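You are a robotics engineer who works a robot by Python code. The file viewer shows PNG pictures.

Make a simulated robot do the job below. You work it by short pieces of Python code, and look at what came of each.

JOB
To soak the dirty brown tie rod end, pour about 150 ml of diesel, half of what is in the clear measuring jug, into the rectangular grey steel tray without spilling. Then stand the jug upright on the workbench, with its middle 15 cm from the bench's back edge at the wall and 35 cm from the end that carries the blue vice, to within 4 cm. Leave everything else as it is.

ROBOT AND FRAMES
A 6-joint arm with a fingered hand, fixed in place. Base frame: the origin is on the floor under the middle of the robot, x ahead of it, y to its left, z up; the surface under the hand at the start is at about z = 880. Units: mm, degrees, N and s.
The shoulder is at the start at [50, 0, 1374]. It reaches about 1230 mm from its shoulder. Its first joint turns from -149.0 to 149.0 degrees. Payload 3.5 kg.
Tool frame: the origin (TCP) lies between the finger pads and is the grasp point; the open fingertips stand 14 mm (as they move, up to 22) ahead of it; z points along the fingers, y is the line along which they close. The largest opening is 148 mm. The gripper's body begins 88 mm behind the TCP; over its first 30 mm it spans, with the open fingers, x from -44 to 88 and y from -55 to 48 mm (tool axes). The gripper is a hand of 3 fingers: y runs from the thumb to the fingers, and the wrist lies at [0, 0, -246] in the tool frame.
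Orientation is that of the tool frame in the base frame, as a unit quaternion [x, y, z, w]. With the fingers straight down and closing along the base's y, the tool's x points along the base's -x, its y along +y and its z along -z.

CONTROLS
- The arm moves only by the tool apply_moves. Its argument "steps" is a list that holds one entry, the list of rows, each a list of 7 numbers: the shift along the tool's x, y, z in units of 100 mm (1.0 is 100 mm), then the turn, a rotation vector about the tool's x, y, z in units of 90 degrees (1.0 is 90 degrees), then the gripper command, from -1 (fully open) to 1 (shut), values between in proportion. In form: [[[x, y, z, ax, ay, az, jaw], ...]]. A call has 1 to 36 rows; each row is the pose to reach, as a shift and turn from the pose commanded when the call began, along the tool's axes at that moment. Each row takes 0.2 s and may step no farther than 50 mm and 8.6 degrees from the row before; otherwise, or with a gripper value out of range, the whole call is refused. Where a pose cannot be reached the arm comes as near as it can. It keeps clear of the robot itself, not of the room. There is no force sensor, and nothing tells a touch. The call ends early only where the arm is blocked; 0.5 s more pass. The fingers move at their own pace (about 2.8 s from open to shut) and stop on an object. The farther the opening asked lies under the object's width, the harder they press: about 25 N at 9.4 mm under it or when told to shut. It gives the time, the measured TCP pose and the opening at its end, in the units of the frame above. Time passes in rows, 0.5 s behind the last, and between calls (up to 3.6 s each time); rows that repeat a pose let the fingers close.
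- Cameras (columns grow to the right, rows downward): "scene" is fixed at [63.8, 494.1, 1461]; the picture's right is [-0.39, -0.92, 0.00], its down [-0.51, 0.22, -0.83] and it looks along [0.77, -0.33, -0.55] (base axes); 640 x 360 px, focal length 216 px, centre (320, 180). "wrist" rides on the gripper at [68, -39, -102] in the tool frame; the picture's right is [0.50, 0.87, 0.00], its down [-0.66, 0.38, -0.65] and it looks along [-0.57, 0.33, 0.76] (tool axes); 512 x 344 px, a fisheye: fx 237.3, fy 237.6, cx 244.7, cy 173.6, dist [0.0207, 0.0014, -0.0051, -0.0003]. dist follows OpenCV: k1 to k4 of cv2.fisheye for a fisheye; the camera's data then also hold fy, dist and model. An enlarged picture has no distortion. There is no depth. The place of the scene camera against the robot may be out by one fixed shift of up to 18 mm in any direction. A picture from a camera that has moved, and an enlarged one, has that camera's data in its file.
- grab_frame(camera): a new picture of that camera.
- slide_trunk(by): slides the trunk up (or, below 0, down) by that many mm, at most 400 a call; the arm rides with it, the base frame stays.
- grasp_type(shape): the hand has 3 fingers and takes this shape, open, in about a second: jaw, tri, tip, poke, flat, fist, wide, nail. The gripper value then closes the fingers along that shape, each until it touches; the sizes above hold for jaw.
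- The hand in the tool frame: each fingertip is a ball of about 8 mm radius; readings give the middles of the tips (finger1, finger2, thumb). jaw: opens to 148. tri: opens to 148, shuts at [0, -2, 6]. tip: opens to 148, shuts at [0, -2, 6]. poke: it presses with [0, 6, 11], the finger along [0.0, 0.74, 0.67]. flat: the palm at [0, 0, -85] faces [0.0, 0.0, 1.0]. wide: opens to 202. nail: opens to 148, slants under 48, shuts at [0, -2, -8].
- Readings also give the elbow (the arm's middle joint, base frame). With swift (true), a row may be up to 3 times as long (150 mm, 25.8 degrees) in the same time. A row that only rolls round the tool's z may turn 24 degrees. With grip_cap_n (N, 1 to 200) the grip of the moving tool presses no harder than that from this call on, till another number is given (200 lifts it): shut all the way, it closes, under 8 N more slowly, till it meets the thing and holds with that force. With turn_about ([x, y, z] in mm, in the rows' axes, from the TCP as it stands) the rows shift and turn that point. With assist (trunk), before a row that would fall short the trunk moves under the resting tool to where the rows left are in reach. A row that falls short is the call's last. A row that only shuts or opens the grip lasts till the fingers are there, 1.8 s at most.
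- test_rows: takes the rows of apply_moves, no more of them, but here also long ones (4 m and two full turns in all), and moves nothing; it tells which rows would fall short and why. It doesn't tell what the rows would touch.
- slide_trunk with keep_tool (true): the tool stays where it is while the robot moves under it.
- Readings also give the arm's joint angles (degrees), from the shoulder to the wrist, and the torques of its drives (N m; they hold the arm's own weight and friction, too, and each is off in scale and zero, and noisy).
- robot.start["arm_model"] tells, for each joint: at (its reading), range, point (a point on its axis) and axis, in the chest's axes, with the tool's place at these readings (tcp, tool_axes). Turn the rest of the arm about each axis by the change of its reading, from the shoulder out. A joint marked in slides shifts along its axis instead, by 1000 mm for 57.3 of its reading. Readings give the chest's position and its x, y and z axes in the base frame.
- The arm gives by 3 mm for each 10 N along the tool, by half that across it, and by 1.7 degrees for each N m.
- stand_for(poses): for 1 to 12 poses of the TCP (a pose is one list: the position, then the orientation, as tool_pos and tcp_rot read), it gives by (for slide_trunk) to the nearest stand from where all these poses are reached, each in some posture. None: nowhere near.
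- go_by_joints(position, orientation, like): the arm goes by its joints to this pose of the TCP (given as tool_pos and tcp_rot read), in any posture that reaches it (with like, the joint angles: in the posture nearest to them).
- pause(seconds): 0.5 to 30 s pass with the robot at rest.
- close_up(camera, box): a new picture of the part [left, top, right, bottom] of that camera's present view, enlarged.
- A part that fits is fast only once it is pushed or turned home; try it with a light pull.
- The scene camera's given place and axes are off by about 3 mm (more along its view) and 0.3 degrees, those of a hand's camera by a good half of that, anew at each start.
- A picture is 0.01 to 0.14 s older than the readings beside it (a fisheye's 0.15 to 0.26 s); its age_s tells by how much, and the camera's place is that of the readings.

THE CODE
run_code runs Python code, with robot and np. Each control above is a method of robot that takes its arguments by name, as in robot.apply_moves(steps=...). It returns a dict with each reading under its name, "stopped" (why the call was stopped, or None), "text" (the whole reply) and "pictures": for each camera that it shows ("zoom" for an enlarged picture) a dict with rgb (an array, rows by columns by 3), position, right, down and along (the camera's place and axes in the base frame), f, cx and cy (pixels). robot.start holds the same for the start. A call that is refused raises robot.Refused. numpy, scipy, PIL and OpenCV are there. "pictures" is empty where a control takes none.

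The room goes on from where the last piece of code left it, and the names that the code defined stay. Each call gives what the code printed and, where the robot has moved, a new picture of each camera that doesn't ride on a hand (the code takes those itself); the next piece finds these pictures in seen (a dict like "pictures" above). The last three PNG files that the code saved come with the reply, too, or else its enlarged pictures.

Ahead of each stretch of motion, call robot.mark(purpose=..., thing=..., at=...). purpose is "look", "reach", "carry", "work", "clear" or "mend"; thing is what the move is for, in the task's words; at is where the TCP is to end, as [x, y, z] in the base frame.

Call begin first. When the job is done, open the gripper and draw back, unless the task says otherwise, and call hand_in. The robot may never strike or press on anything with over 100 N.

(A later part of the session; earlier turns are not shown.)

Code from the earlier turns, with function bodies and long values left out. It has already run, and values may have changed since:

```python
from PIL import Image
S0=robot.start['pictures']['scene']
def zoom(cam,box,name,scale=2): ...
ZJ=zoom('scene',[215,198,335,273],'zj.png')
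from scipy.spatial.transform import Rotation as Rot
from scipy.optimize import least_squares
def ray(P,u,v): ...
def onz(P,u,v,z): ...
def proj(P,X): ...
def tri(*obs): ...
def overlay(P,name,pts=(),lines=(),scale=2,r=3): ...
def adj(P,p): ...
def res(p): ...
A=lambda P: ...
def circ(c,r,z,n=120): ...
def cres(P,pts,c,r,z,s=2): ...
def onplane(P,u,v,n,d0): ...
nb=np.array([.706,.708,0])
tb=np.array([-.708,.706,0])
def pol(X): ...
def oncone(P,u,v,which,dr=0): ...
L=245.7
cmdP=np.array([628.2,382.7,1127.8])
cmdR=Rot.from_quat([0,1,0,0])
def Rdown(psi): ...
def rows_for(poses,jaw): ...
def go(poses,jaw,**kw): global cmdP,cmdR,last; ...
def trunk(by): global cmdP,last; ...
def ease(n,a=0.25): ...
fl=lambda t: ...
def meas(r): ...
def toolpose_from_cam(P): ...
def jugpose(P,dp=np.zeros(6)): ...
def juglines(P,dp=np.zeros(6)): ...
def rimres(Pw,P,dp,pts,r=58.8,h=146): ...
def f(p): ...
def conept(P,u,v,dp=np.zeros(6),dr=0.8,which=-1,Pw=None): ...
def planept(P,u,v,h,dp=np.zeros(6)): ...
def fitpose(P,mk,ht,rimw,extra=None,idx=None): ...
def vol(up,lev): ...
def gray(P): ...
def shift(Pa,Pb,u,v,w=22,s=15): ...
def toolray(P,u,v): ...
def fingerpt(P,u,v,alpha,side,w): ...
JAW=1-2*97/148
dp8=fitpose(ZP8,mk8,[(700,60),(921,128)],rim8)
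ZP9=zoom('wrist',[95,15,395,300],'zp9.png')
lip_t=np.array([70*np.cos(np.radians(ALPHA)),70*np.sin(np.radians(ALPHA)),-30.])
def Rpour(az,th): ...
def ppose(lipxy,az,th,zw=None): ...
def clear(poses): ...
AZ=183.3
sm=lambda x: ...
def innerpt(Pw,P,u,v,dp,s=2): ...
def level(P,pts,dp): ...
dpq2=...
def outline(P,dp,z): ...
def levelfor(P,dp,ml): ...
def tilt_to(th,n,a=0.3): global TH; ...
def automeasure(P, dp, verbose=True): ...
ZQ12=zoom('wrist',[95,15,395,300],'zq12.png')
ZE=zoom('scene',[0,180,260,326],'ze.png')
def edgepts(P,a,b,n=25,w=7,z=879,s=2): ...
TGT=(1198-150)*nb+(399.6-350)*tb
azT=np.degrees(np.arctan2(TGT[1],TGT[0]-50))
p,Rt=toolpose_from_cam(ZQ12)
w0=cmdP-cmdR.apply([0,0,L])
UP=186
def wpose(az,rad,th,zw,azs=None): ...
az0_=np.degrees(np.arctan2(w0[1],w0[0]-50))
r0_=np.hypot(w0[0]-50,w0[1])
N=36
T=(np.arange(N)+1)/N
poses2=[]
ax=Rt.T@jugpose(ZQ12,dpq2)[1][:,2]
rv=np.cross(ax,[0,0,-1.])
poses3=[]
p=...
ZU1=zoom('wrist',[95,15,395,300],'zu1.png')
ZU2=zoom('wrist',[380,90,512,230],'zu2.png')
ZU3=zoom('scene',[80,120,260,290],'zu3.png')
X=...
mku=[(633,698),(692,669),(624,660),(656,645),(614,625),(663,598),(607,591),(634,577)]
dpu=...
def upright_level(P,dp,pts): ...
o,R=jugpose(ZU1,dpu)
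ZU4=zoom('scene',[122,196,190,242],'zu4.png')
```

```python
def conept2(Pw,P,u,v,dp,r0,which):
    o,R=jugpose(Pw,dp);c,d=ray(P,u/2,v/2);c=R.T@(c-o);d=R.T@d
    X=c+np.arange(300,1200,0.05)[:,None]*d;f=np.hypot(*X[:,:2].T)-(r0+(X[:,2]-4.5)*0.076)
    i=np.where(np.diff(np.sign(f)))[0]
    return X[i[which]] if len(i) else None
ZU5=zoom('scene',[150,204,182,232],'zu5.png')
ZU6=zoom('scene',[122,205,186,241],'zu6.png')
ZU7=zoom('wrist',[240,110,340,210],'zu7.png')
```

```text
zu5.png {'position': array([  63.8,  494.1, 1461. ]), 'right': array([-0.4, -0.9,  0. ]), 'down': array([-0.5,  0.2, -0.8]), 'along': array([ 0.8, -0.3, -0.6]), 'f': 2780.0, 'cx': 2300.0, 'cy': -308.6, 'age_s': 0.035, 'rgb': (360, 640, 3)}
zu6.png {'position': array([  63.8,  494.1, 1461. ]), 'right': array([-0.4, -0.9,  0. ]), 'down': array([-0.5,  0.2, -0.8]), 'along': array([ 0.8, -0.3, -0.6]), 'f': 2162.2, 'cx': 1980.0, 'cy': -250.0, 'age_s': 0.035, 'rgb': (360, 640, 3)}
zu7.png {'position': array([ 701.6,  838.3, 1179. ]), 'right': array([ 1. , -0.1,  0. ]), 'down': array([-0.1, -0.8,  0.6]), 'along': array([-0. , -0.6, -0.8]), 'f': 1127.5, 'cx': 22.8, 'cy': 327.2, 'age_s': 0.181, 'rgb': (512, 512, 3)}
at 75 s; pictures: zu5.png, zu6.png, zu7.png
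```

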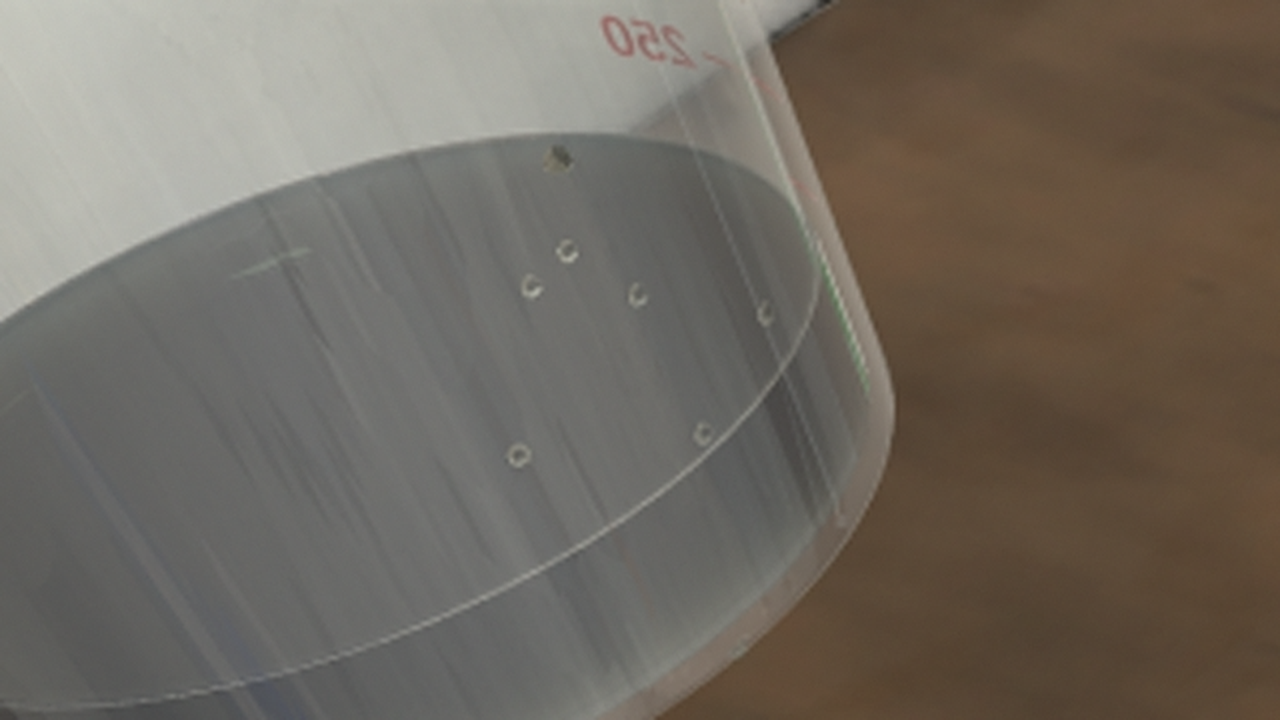

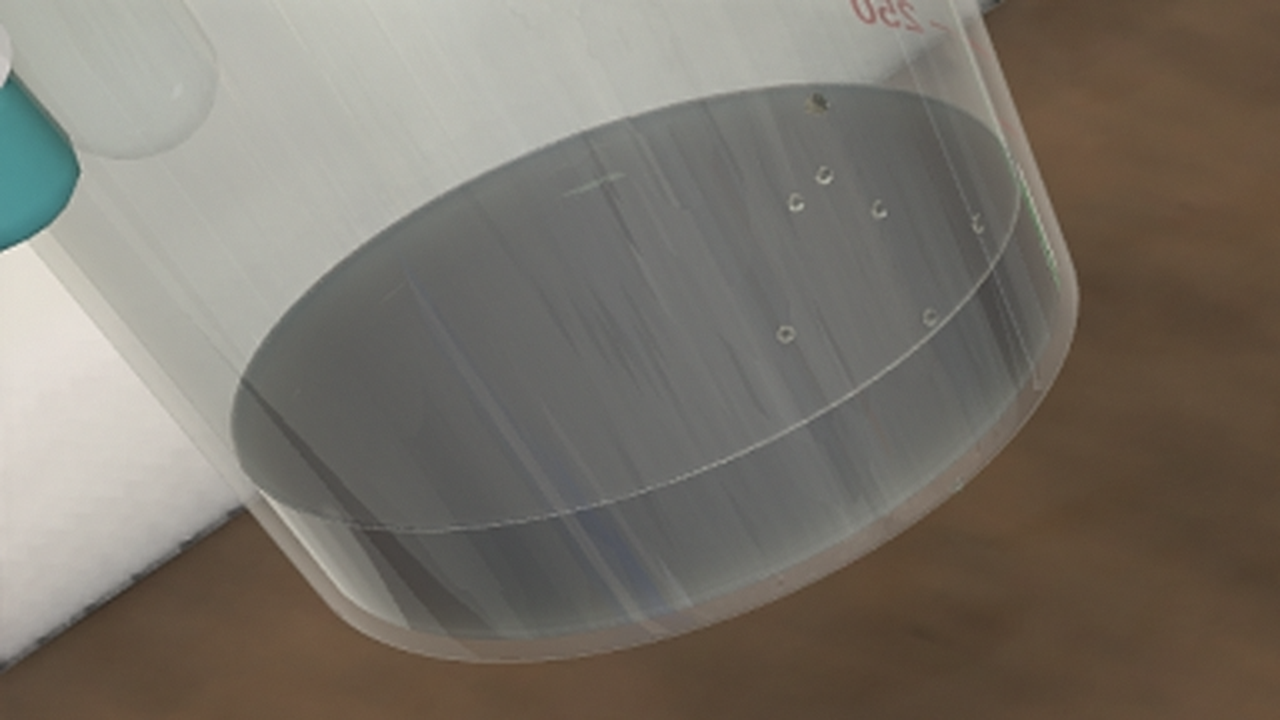

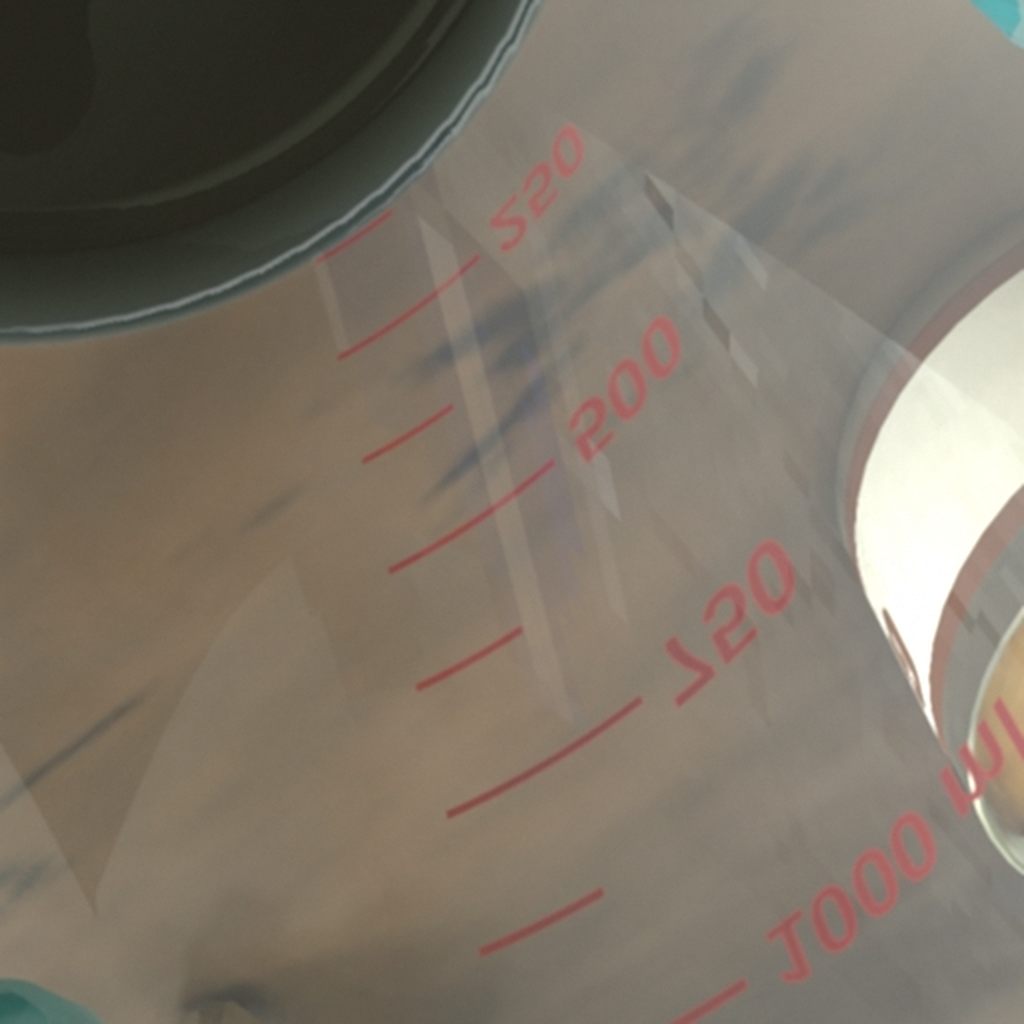

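```python
for nm,p in [('125',(355,237)),('250',(380,333)),('375',(408,434)),('500',(440,543))]:
    print(nm,conept2(ZU7,ZU7,*p,dpu,49.8,-1) if False else conept(ZU7,*p,dp=dpu,dr=1.7))
print('edge',conept(ZU7,350,226,dp=dpu,dr=-0.85),'bright line',conept(ZU7,347,217,dp=dpu,dr=-0.85))
# side view: fit base and surface with a common shift
surf=[(231,430),(245,375),(330,270),(450,190),(600,128),(750,89),(850,85),(950,107),(1005,152),(1020,195),(995,262),(920,345),(800,424),(650,489),(500,525),(400,530),(300,509)]
bot=[(400,624),(500,638),(600,630),(700,601),(800,558),(900,496),(980,425)]
def side(Pw,P,dp,surf,bot):
    o,R=jugpose(Pw,dp)
    def f(p):
        c=o+R@[0,0,p[2]];r=47.2+0.076*(p[2]-4.5)+p[3]
        r1=cres(P,surf,c[:2]+p[:2],r,c[2])
        r2=[]
        for u,v in bot:
            cc,d=ray(P,u/2,v/2);cc=R.T@(cc-o-[p[0],p[1],0]);d=R.T@d;X=cc+d*(4.5-cc[2])/d[2];r2.append(np.hypot(*X[:2])-47.2-p[3])
        return np.r_[r1,r2]
    s=least_squares(f,[0,0,25,0]);print(s.x,np.abs(s.fun).max().round(1),'depth',round(s.x[2]-4.5,1),'ml',round(vol(np.array([0,0,1.]),s.x[2])))
side(ZU1,A(ZU6),dpu,surf,bot)
im=Image.fromarray(ZJ['rgb']).crop((220,140,430,345)).resize((1050,1025),Image.LANCZOS);im.save('zjc.png')
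```

```text
125 [13.  49.5 23.5]
250 [13.6 50.6 39.1]
375 [14.1 51.6 54.1]
500 [14.4 52.7 68.8]
edge [11.6 47.4 25.4] bright line [11.6 47.2 23.8]
[ 0.4 -0.  26.5 -0.2] 1.8 depth 22.0 ml 160
at 75 s; pictures: zjc.png
```

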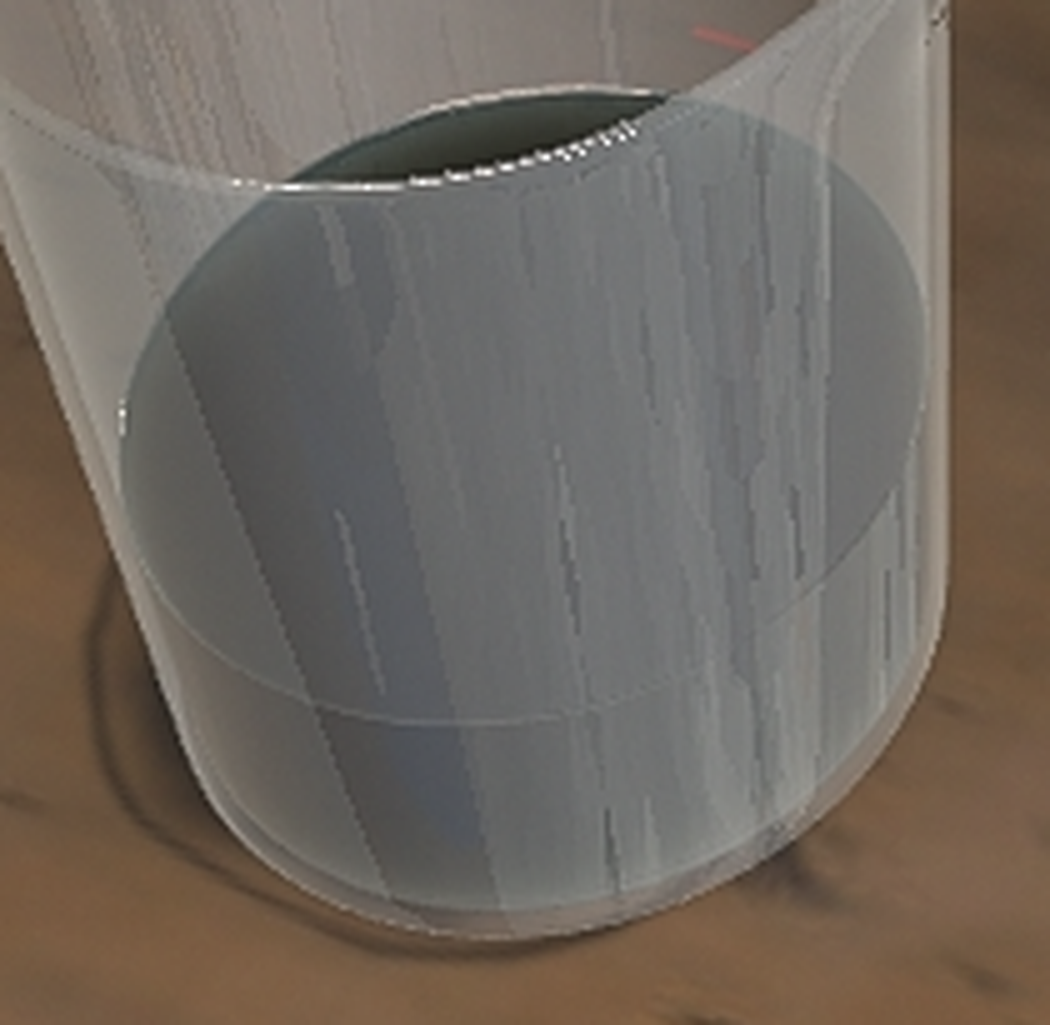

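```python
robot.mark(purpose='carry',thing='clear measuring jug to its spot on the workbench',at=[float(cmdP[0]),float(cmdP[1]),float(cmdP[2]-81)])
trunk(-81)
ZV1=zoom('wrist',[95,15,395,300],'zv1.png')
o,R=jugpose(ZV1,dpu);print(o,R[:,2].round(3).tolist())
ZV2=zoom('scene',[110,170,240,265],'zv2.png')
overlay(A(ZV2),'zv2.png',lines=[circ(o,49.5,879.5)])
```

```text
time: 76.1
tool_pos: [697.7, 762.6, 994.6]
tcp_rot: [0.889, 0.458, 0.015, 0.002]
opening: 106.5
shape: jaw
fingertips: [[56.1, 30.6, 6.3], [-52.1, 28.6, 5.4], [-0.6, -61.5, 6.7]]
joint angles: [-49.8, 0.0, 15.8, 16.0, -0.9, -88.4, 85.3]
joint torques: [0.32, 0.01, -1.54, -1.33, -0.11, -0.25, 0.0]
elbow: [628.4, 682.0, 1238.2]
trunk travel left (down, up): [-753.0, 217.0]
chest position: [0.0, 0.5, 1239.3]
chest axes: [[1.0, 0.0, 0.0003], [0.0, 1.0, 0.0001], [-0.0003, -0.0001, 1.0]]
zv1.png {'position': array([ 701.8,  839.9, 1098.7]), 'right': array([ 1. , -0.1,  0. ]), 'down': array([-0.1, -0.8,  0.6]), 'along': array([-0. , -0.6, -0.8]), 'f': 292.0, 'cx': 255.1, 'cy': 291.1, 'age_s': 0.195, 'rgb': (512, 512, 3)}
[698.5 767.2 878.7] [-0.009, -0.014, 1.0]
zv2.png {'position': array([  63.8,  494.1, 1461. ]), 'right': array([-0.4, -0.9,  0. ]), 'down': array([-0.5,  0.2, -0.8]), 'along': array([ 0.8, -0.3, -0.6]), 'f': 819.4, 'cx': 869.5, 'cy': 37.9, 'age_s': 0.049, 'rgb': (360, 640, 3)}
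at 76 s; pictures: scene, zv1.png, zv2.png
```

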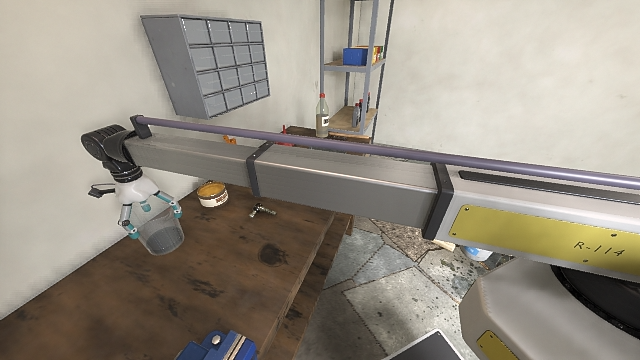

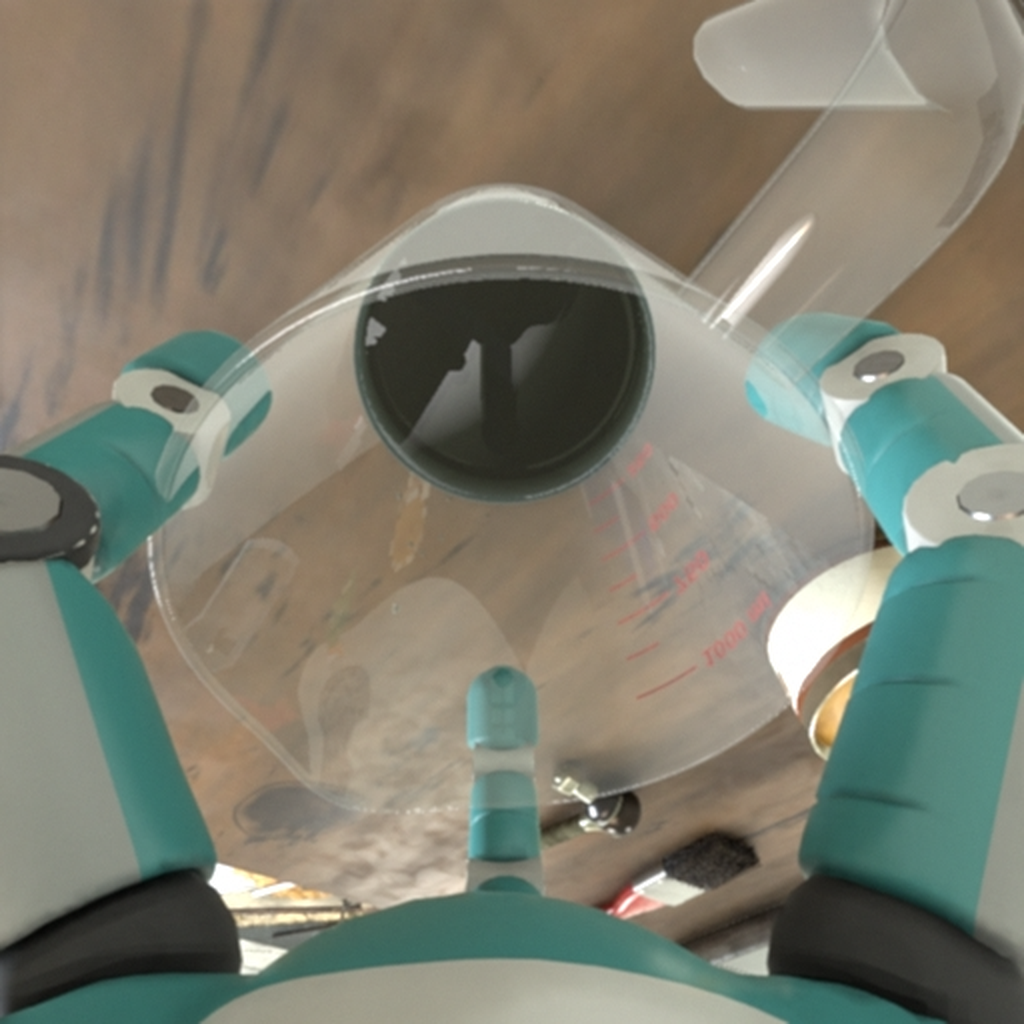

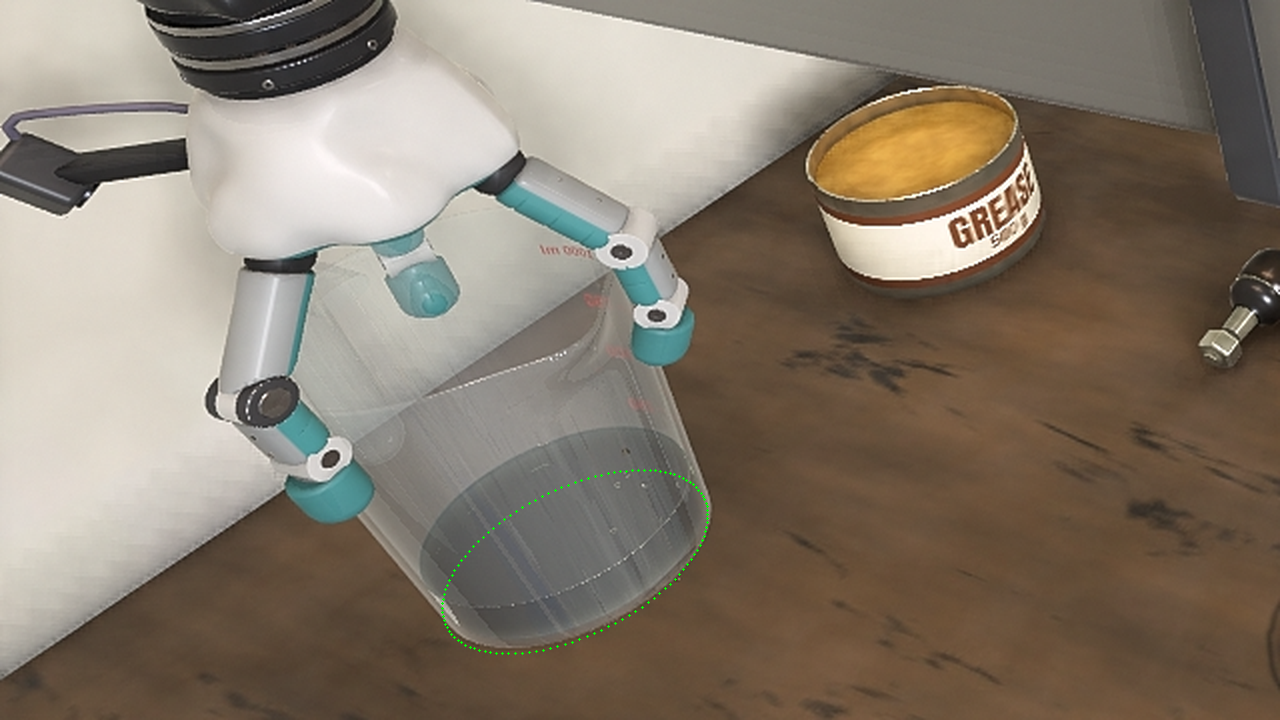

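```python
w=cmdP-cmdR.apply([0,0,L]);u=np.array([np.cos(np.radians(azT)),np.sin(np.radians(azT)),0])
end=cmdP+[0,0,120]-200*u
robot.mark(purpose='clear',thing='clear measuring jug',at=[float(v) for v in end])
go([(cmdP,cmdR)],-1.0)
trunk(120)
ZX0=zoom('wrist',[380,90,512,230],'zx0.png')
ZX1=zoom('wrist',[130,0,360,200],'zx1.png')
P0=cmdP.copy()
go([(P0-200*u*s,cmdR) for s in ease(9,0.4)],-1.0)
ZX2=zoom('scene',[110,170,240,265],'zx2.png')
overlay(A(ZX2),'zx2.png',lines=[circ(o,49.5,879.5),circ(o,59,1025)],pts=[[TGT[0],TGT[1],879]])
overlay(ZX1,'zx1.png',lines=[circ(o,49.5,879.5),circ(o,59,1025)])
ZX3=zoom('scene',[190,110,380,225],'zx3.png')
```

```text
time: 77.9
tool_pos: [698.2, 761.7, 992.6]
tcp_rot: [0.889, 0.458, 0.02, 0.002]
opening: 147.4
shape: jaw
fingertips: [[71.7, 40.8, 6.2], [-71.4, 40.9, 5.9], [-0.4, -82.0, 5.5]]
joint angles: [-49.9, 0.0, 15.7, 15.9, -1.0, -88.1, 85.3]
joint torques: [0.06, 0.02, 0.29, 0.05, 0.02, 0.04, -0.01]
elbow: [626.6, 683.8, 1238.9]
joints allow a turn about the tool's z of: [80.0, -250.0]
trunk travel left (down, up): [-753.0, 217.0]
chest position: [0.6, 0.0, 1239.1]
chest axes: [[1.0, 0.0, 0.0], [0.0, 1.0, -0.0002], [0.0, 0.0002, 1.0]]
time: 79.8
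tool_pos: [697.1, 761.4, 1112.9]
tcp_rot: [0.889, 0.458, 0.019, 0.001]
opening: 147.4
shape: jaw
fingertips: [[71.3, 41.3, 6.3], [-71.4, 40.9, 5.9], [-0.4, -82.0, 5.5]]
joint angles: [-49.9, 0.0, 15.7, 15.9, -1.0, -88.1, 85.3]
joint torques: [0.12, 0.02, -0.1, -0.12, 0.0, 0.05, -0.01]
elbow: [624.4, 681.8, 1356.8]
trunk travel left (down, up): [-873.0, 97.0]
chest position: [-0.4, 0.1, 1357.4]
chest axes: [[1.0, 0.0, -0.0001], [0.0, 1.0, -0.0003], [0.0001, 0.0003, 1.0]]
zx0.png {'position': array([ 702.5,  838.3, 1217.4]), 'right': array([ 1. , -0.1,  0. ]), 'down': array([-0.1, -0.8,  0.6]), 'along': array([-0. , -0.6, -0.8]), 'f': 119.4, 'cx': 255.8, 'cy': 255.8, 'age_s': 0.18, 'rgb': (512, 512, 3)}
zx1.png {'position': array([ 702.5,  838.3, 1217.4]), 'right': array([ 1. , -0.1,  0. ]), 'down': array([-0.1, -0.8,  0.6]), 'along': array([-0. , -0.6, -0.8]), 'f': 395.1, 'cx': 255.1, 'cy': 425.1, 'age_s': 0.18, 'rgb': (512, 512, 3)}
time: 81.5
tool_pos: [586.7, 629.8, 1112.8]
tcp_rot: [0.889, 0.458, 0.02, 0.001]
opening: 147.4
shape: jaw
fingertips: [[71.3, 41.3, 6.3], [-71.4, 40.9, 5.9], [-0.4, -82.0, 5.5]]
joint angles: [-49.9, 0.0, 10.8, 10.9, -1.0, -87.9, 85.3]
joint torques: [0.49, 0.04, 0.95, 0.83, 0.0, -0.02, -0.04]
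elbow: [514.2, 548.9, 1357.5]
out of reach, approached as far as the arm can: row 7 (row 7: the arm can't take that pose from this posture; short by 9.0 mm and 0.0 degrees)
joints allow a turn about the tool's z of: [80.0, -250.0]
trunk travel left (down, up): [-873.0, 97.0]
chest position: [-0.6, -0.2, 1357.2]
chest axes: [[1.0, 0.0, 0.0001], [0.0, 1.0, -0.0001], [-0.0001, 0.0001, 1.0]]
zx2.png {'position': array([  63.8,  494.1, 1461. ]), 'right': array([-0.4, -0.9,  0. ]), 'down': array([-0.5,  0.2, -0.8]), 'along': array([ 0.8, -0.3, -0.6]), 'f': 819.4, 'cx': 869.5, 'cy': 37.9, 'age_s': 0.032, 'rgb': (360, 640, 3)}
zx3.png {'position': array([  63.8,  494.1, 1461. ]), 'right': array([-0.4, -0.9,  0. ]), 'down': array([-0.5,  0.2, -0.8]), 'along': array([ 0.8, -0.3, -0.6]), 'f': 676.9, 'cx': 429.6, 'cy': 219.1, 'age_s': 0.032, 'rgb': (360, 640, 3)}
at 82 s; pictures: scene, zx2.png, zx1.png, zx3.png
```

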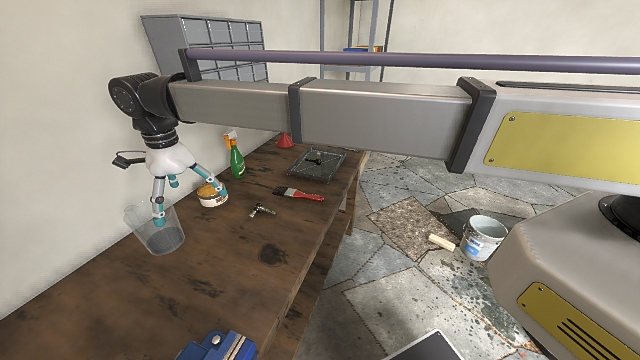

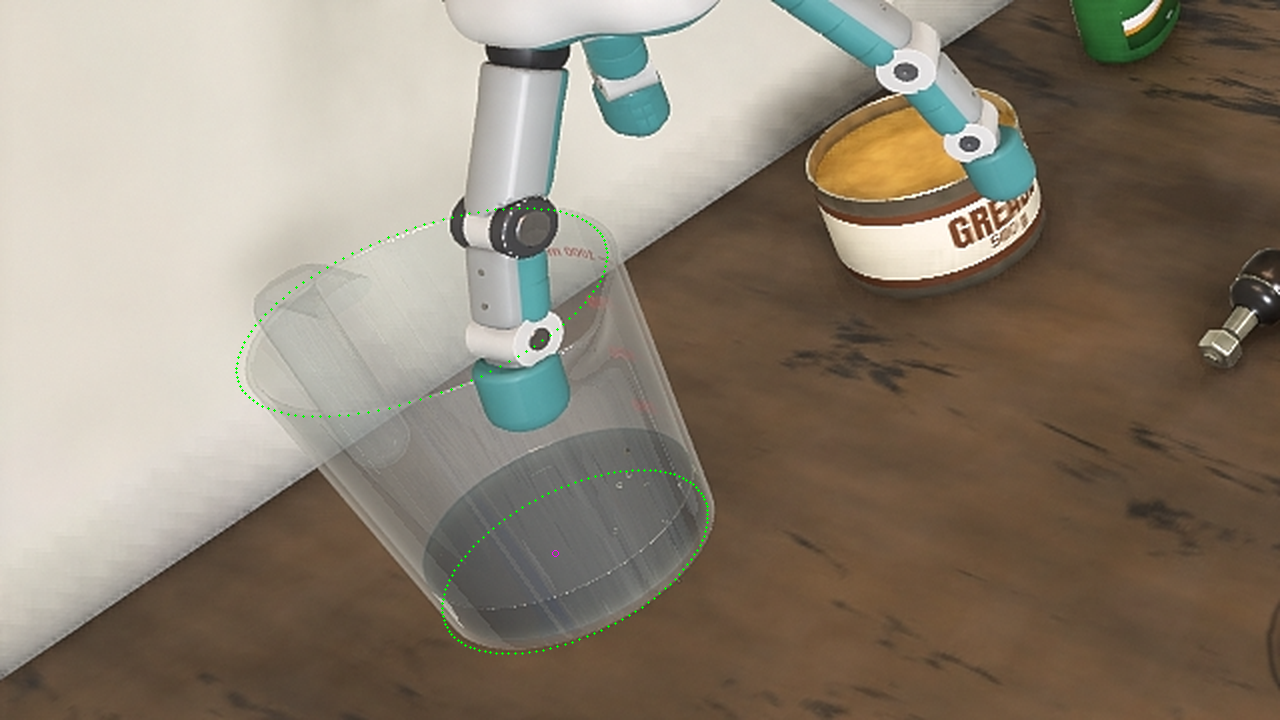

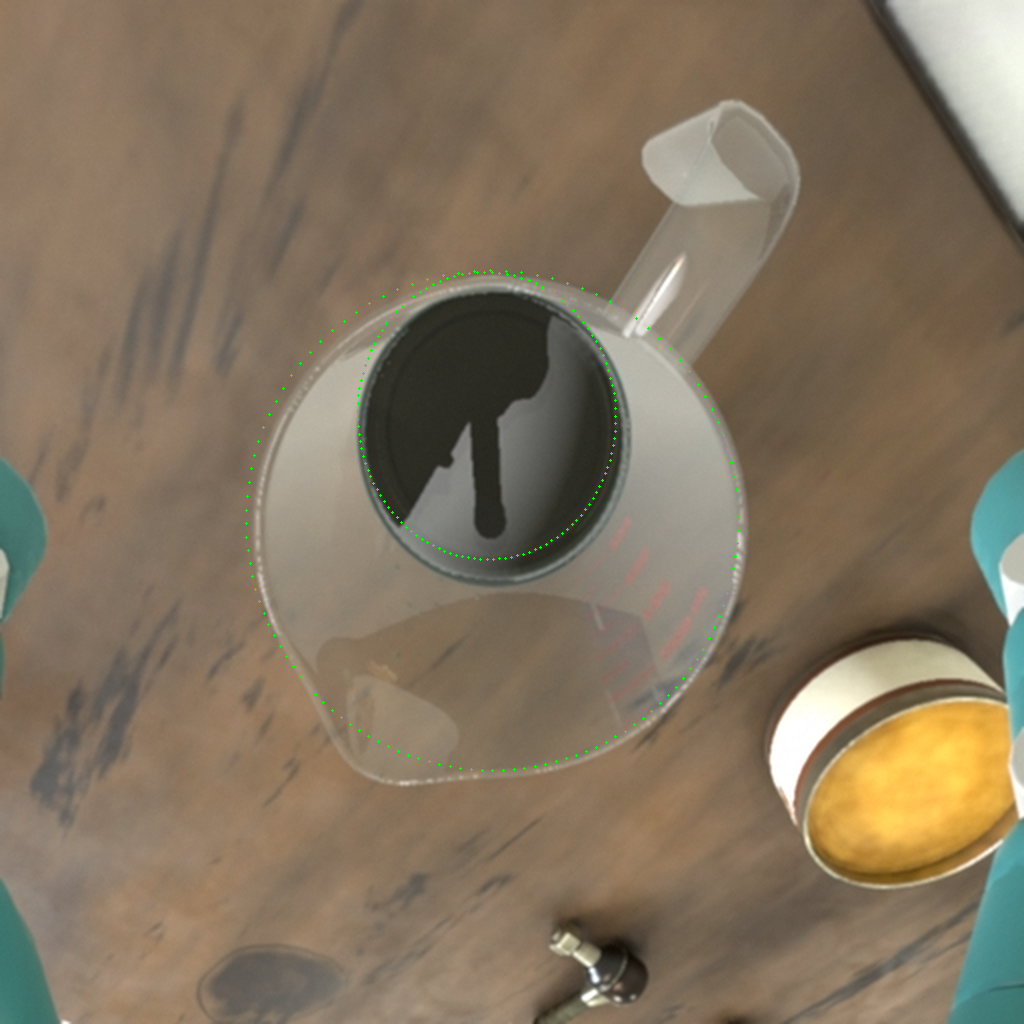

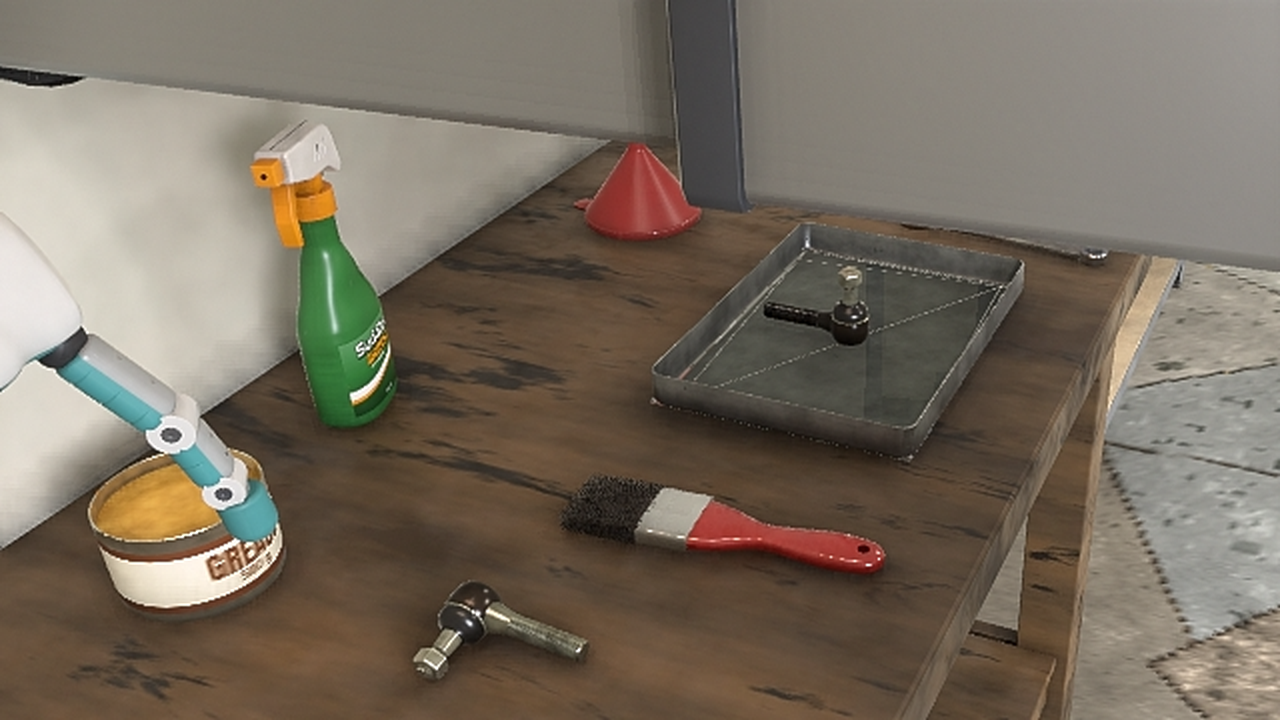

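```python
ZY=zoom('scene',[275,137,360,187],'zy.png')
s=least_squares(lambda p:cres(ZX1,[(256,520),(275,420),(340,340),(490,277),(700,385),(746,520),(722,640),(640,735),(520,772)],p[:2],60,1025),[700,766]);c=np.r_[s.x,0]
print(c,np.abs(s.fun).max().round(1),'to back edge',round(1199-c@nb),'to vice end',round(398-c@tb))
S1=robot.grab_frame(camera='scene')['pictures']['scene']
Image.fromarray(np.vstack([S0['rgb'],S1['rgb']])).resize((1280,1440),Image.LANCZOS).save('cmp.png')
```

```text
zy.png {'position': array([  63.8,  494.1, 1461. ]), 'right': array([-0.4, -0.9,  0. ]), 'down': array([-0.5,  0.2, -0.8]), 'along': array([ 0.8, -0.3, -0.6]), 'f': 1556.8, 'cx': 338.0, 'cy': 309.6, 'age_s': 0.032, 'rgb': (360, 640, 3)}
[700.2 765.2   0. ] 1.8 to back edge 163 to vice end 353
at 82 s; pictures: zy.png, cmp.png
```

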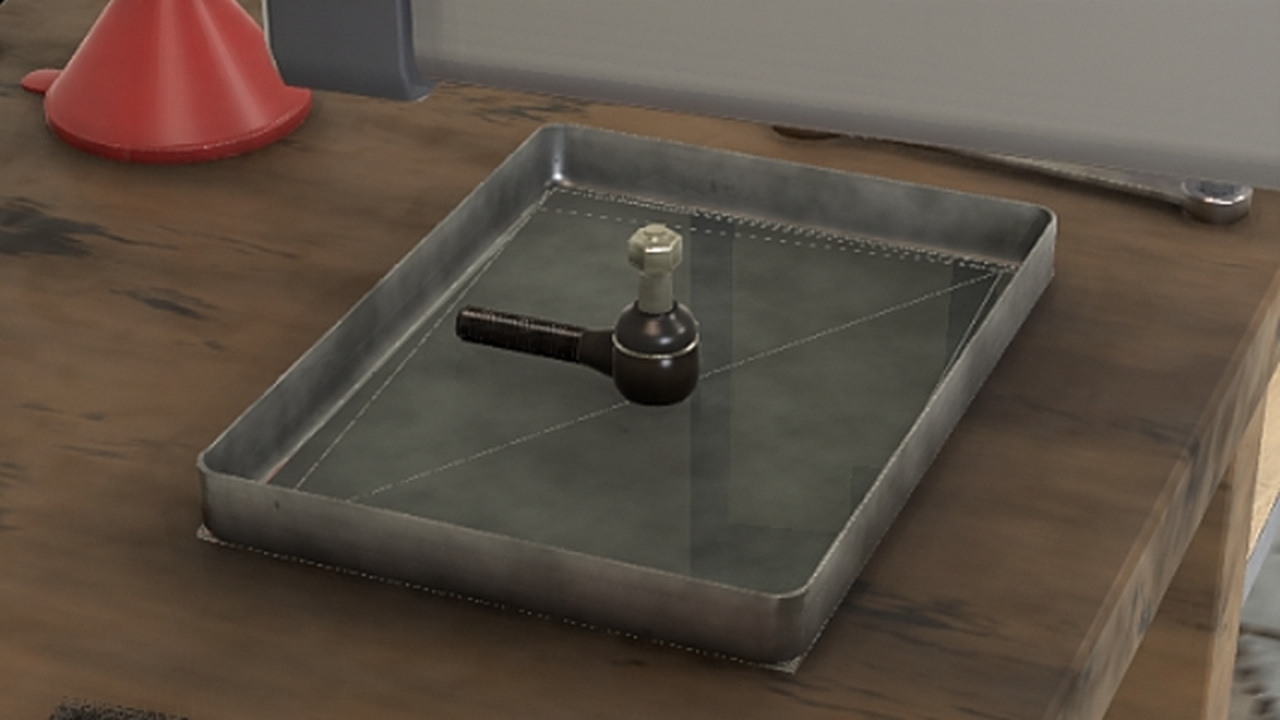

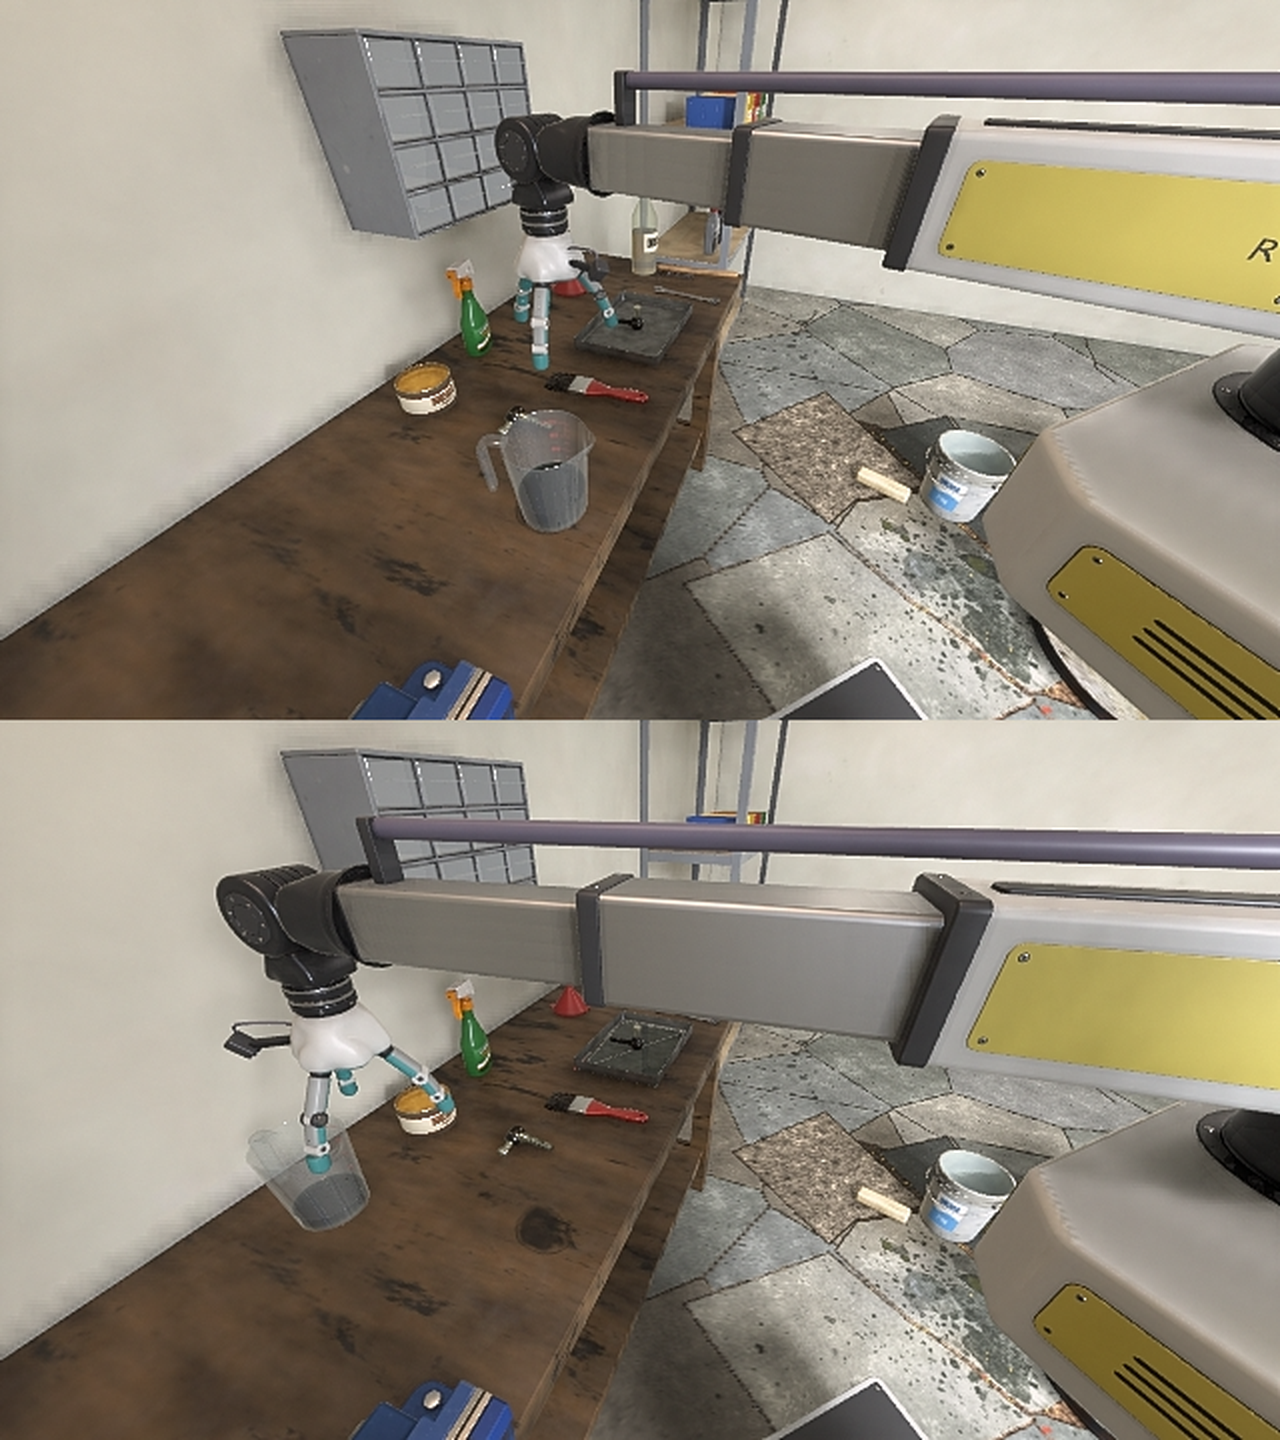

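Request:
hand_in()

```text
Handed in.
```

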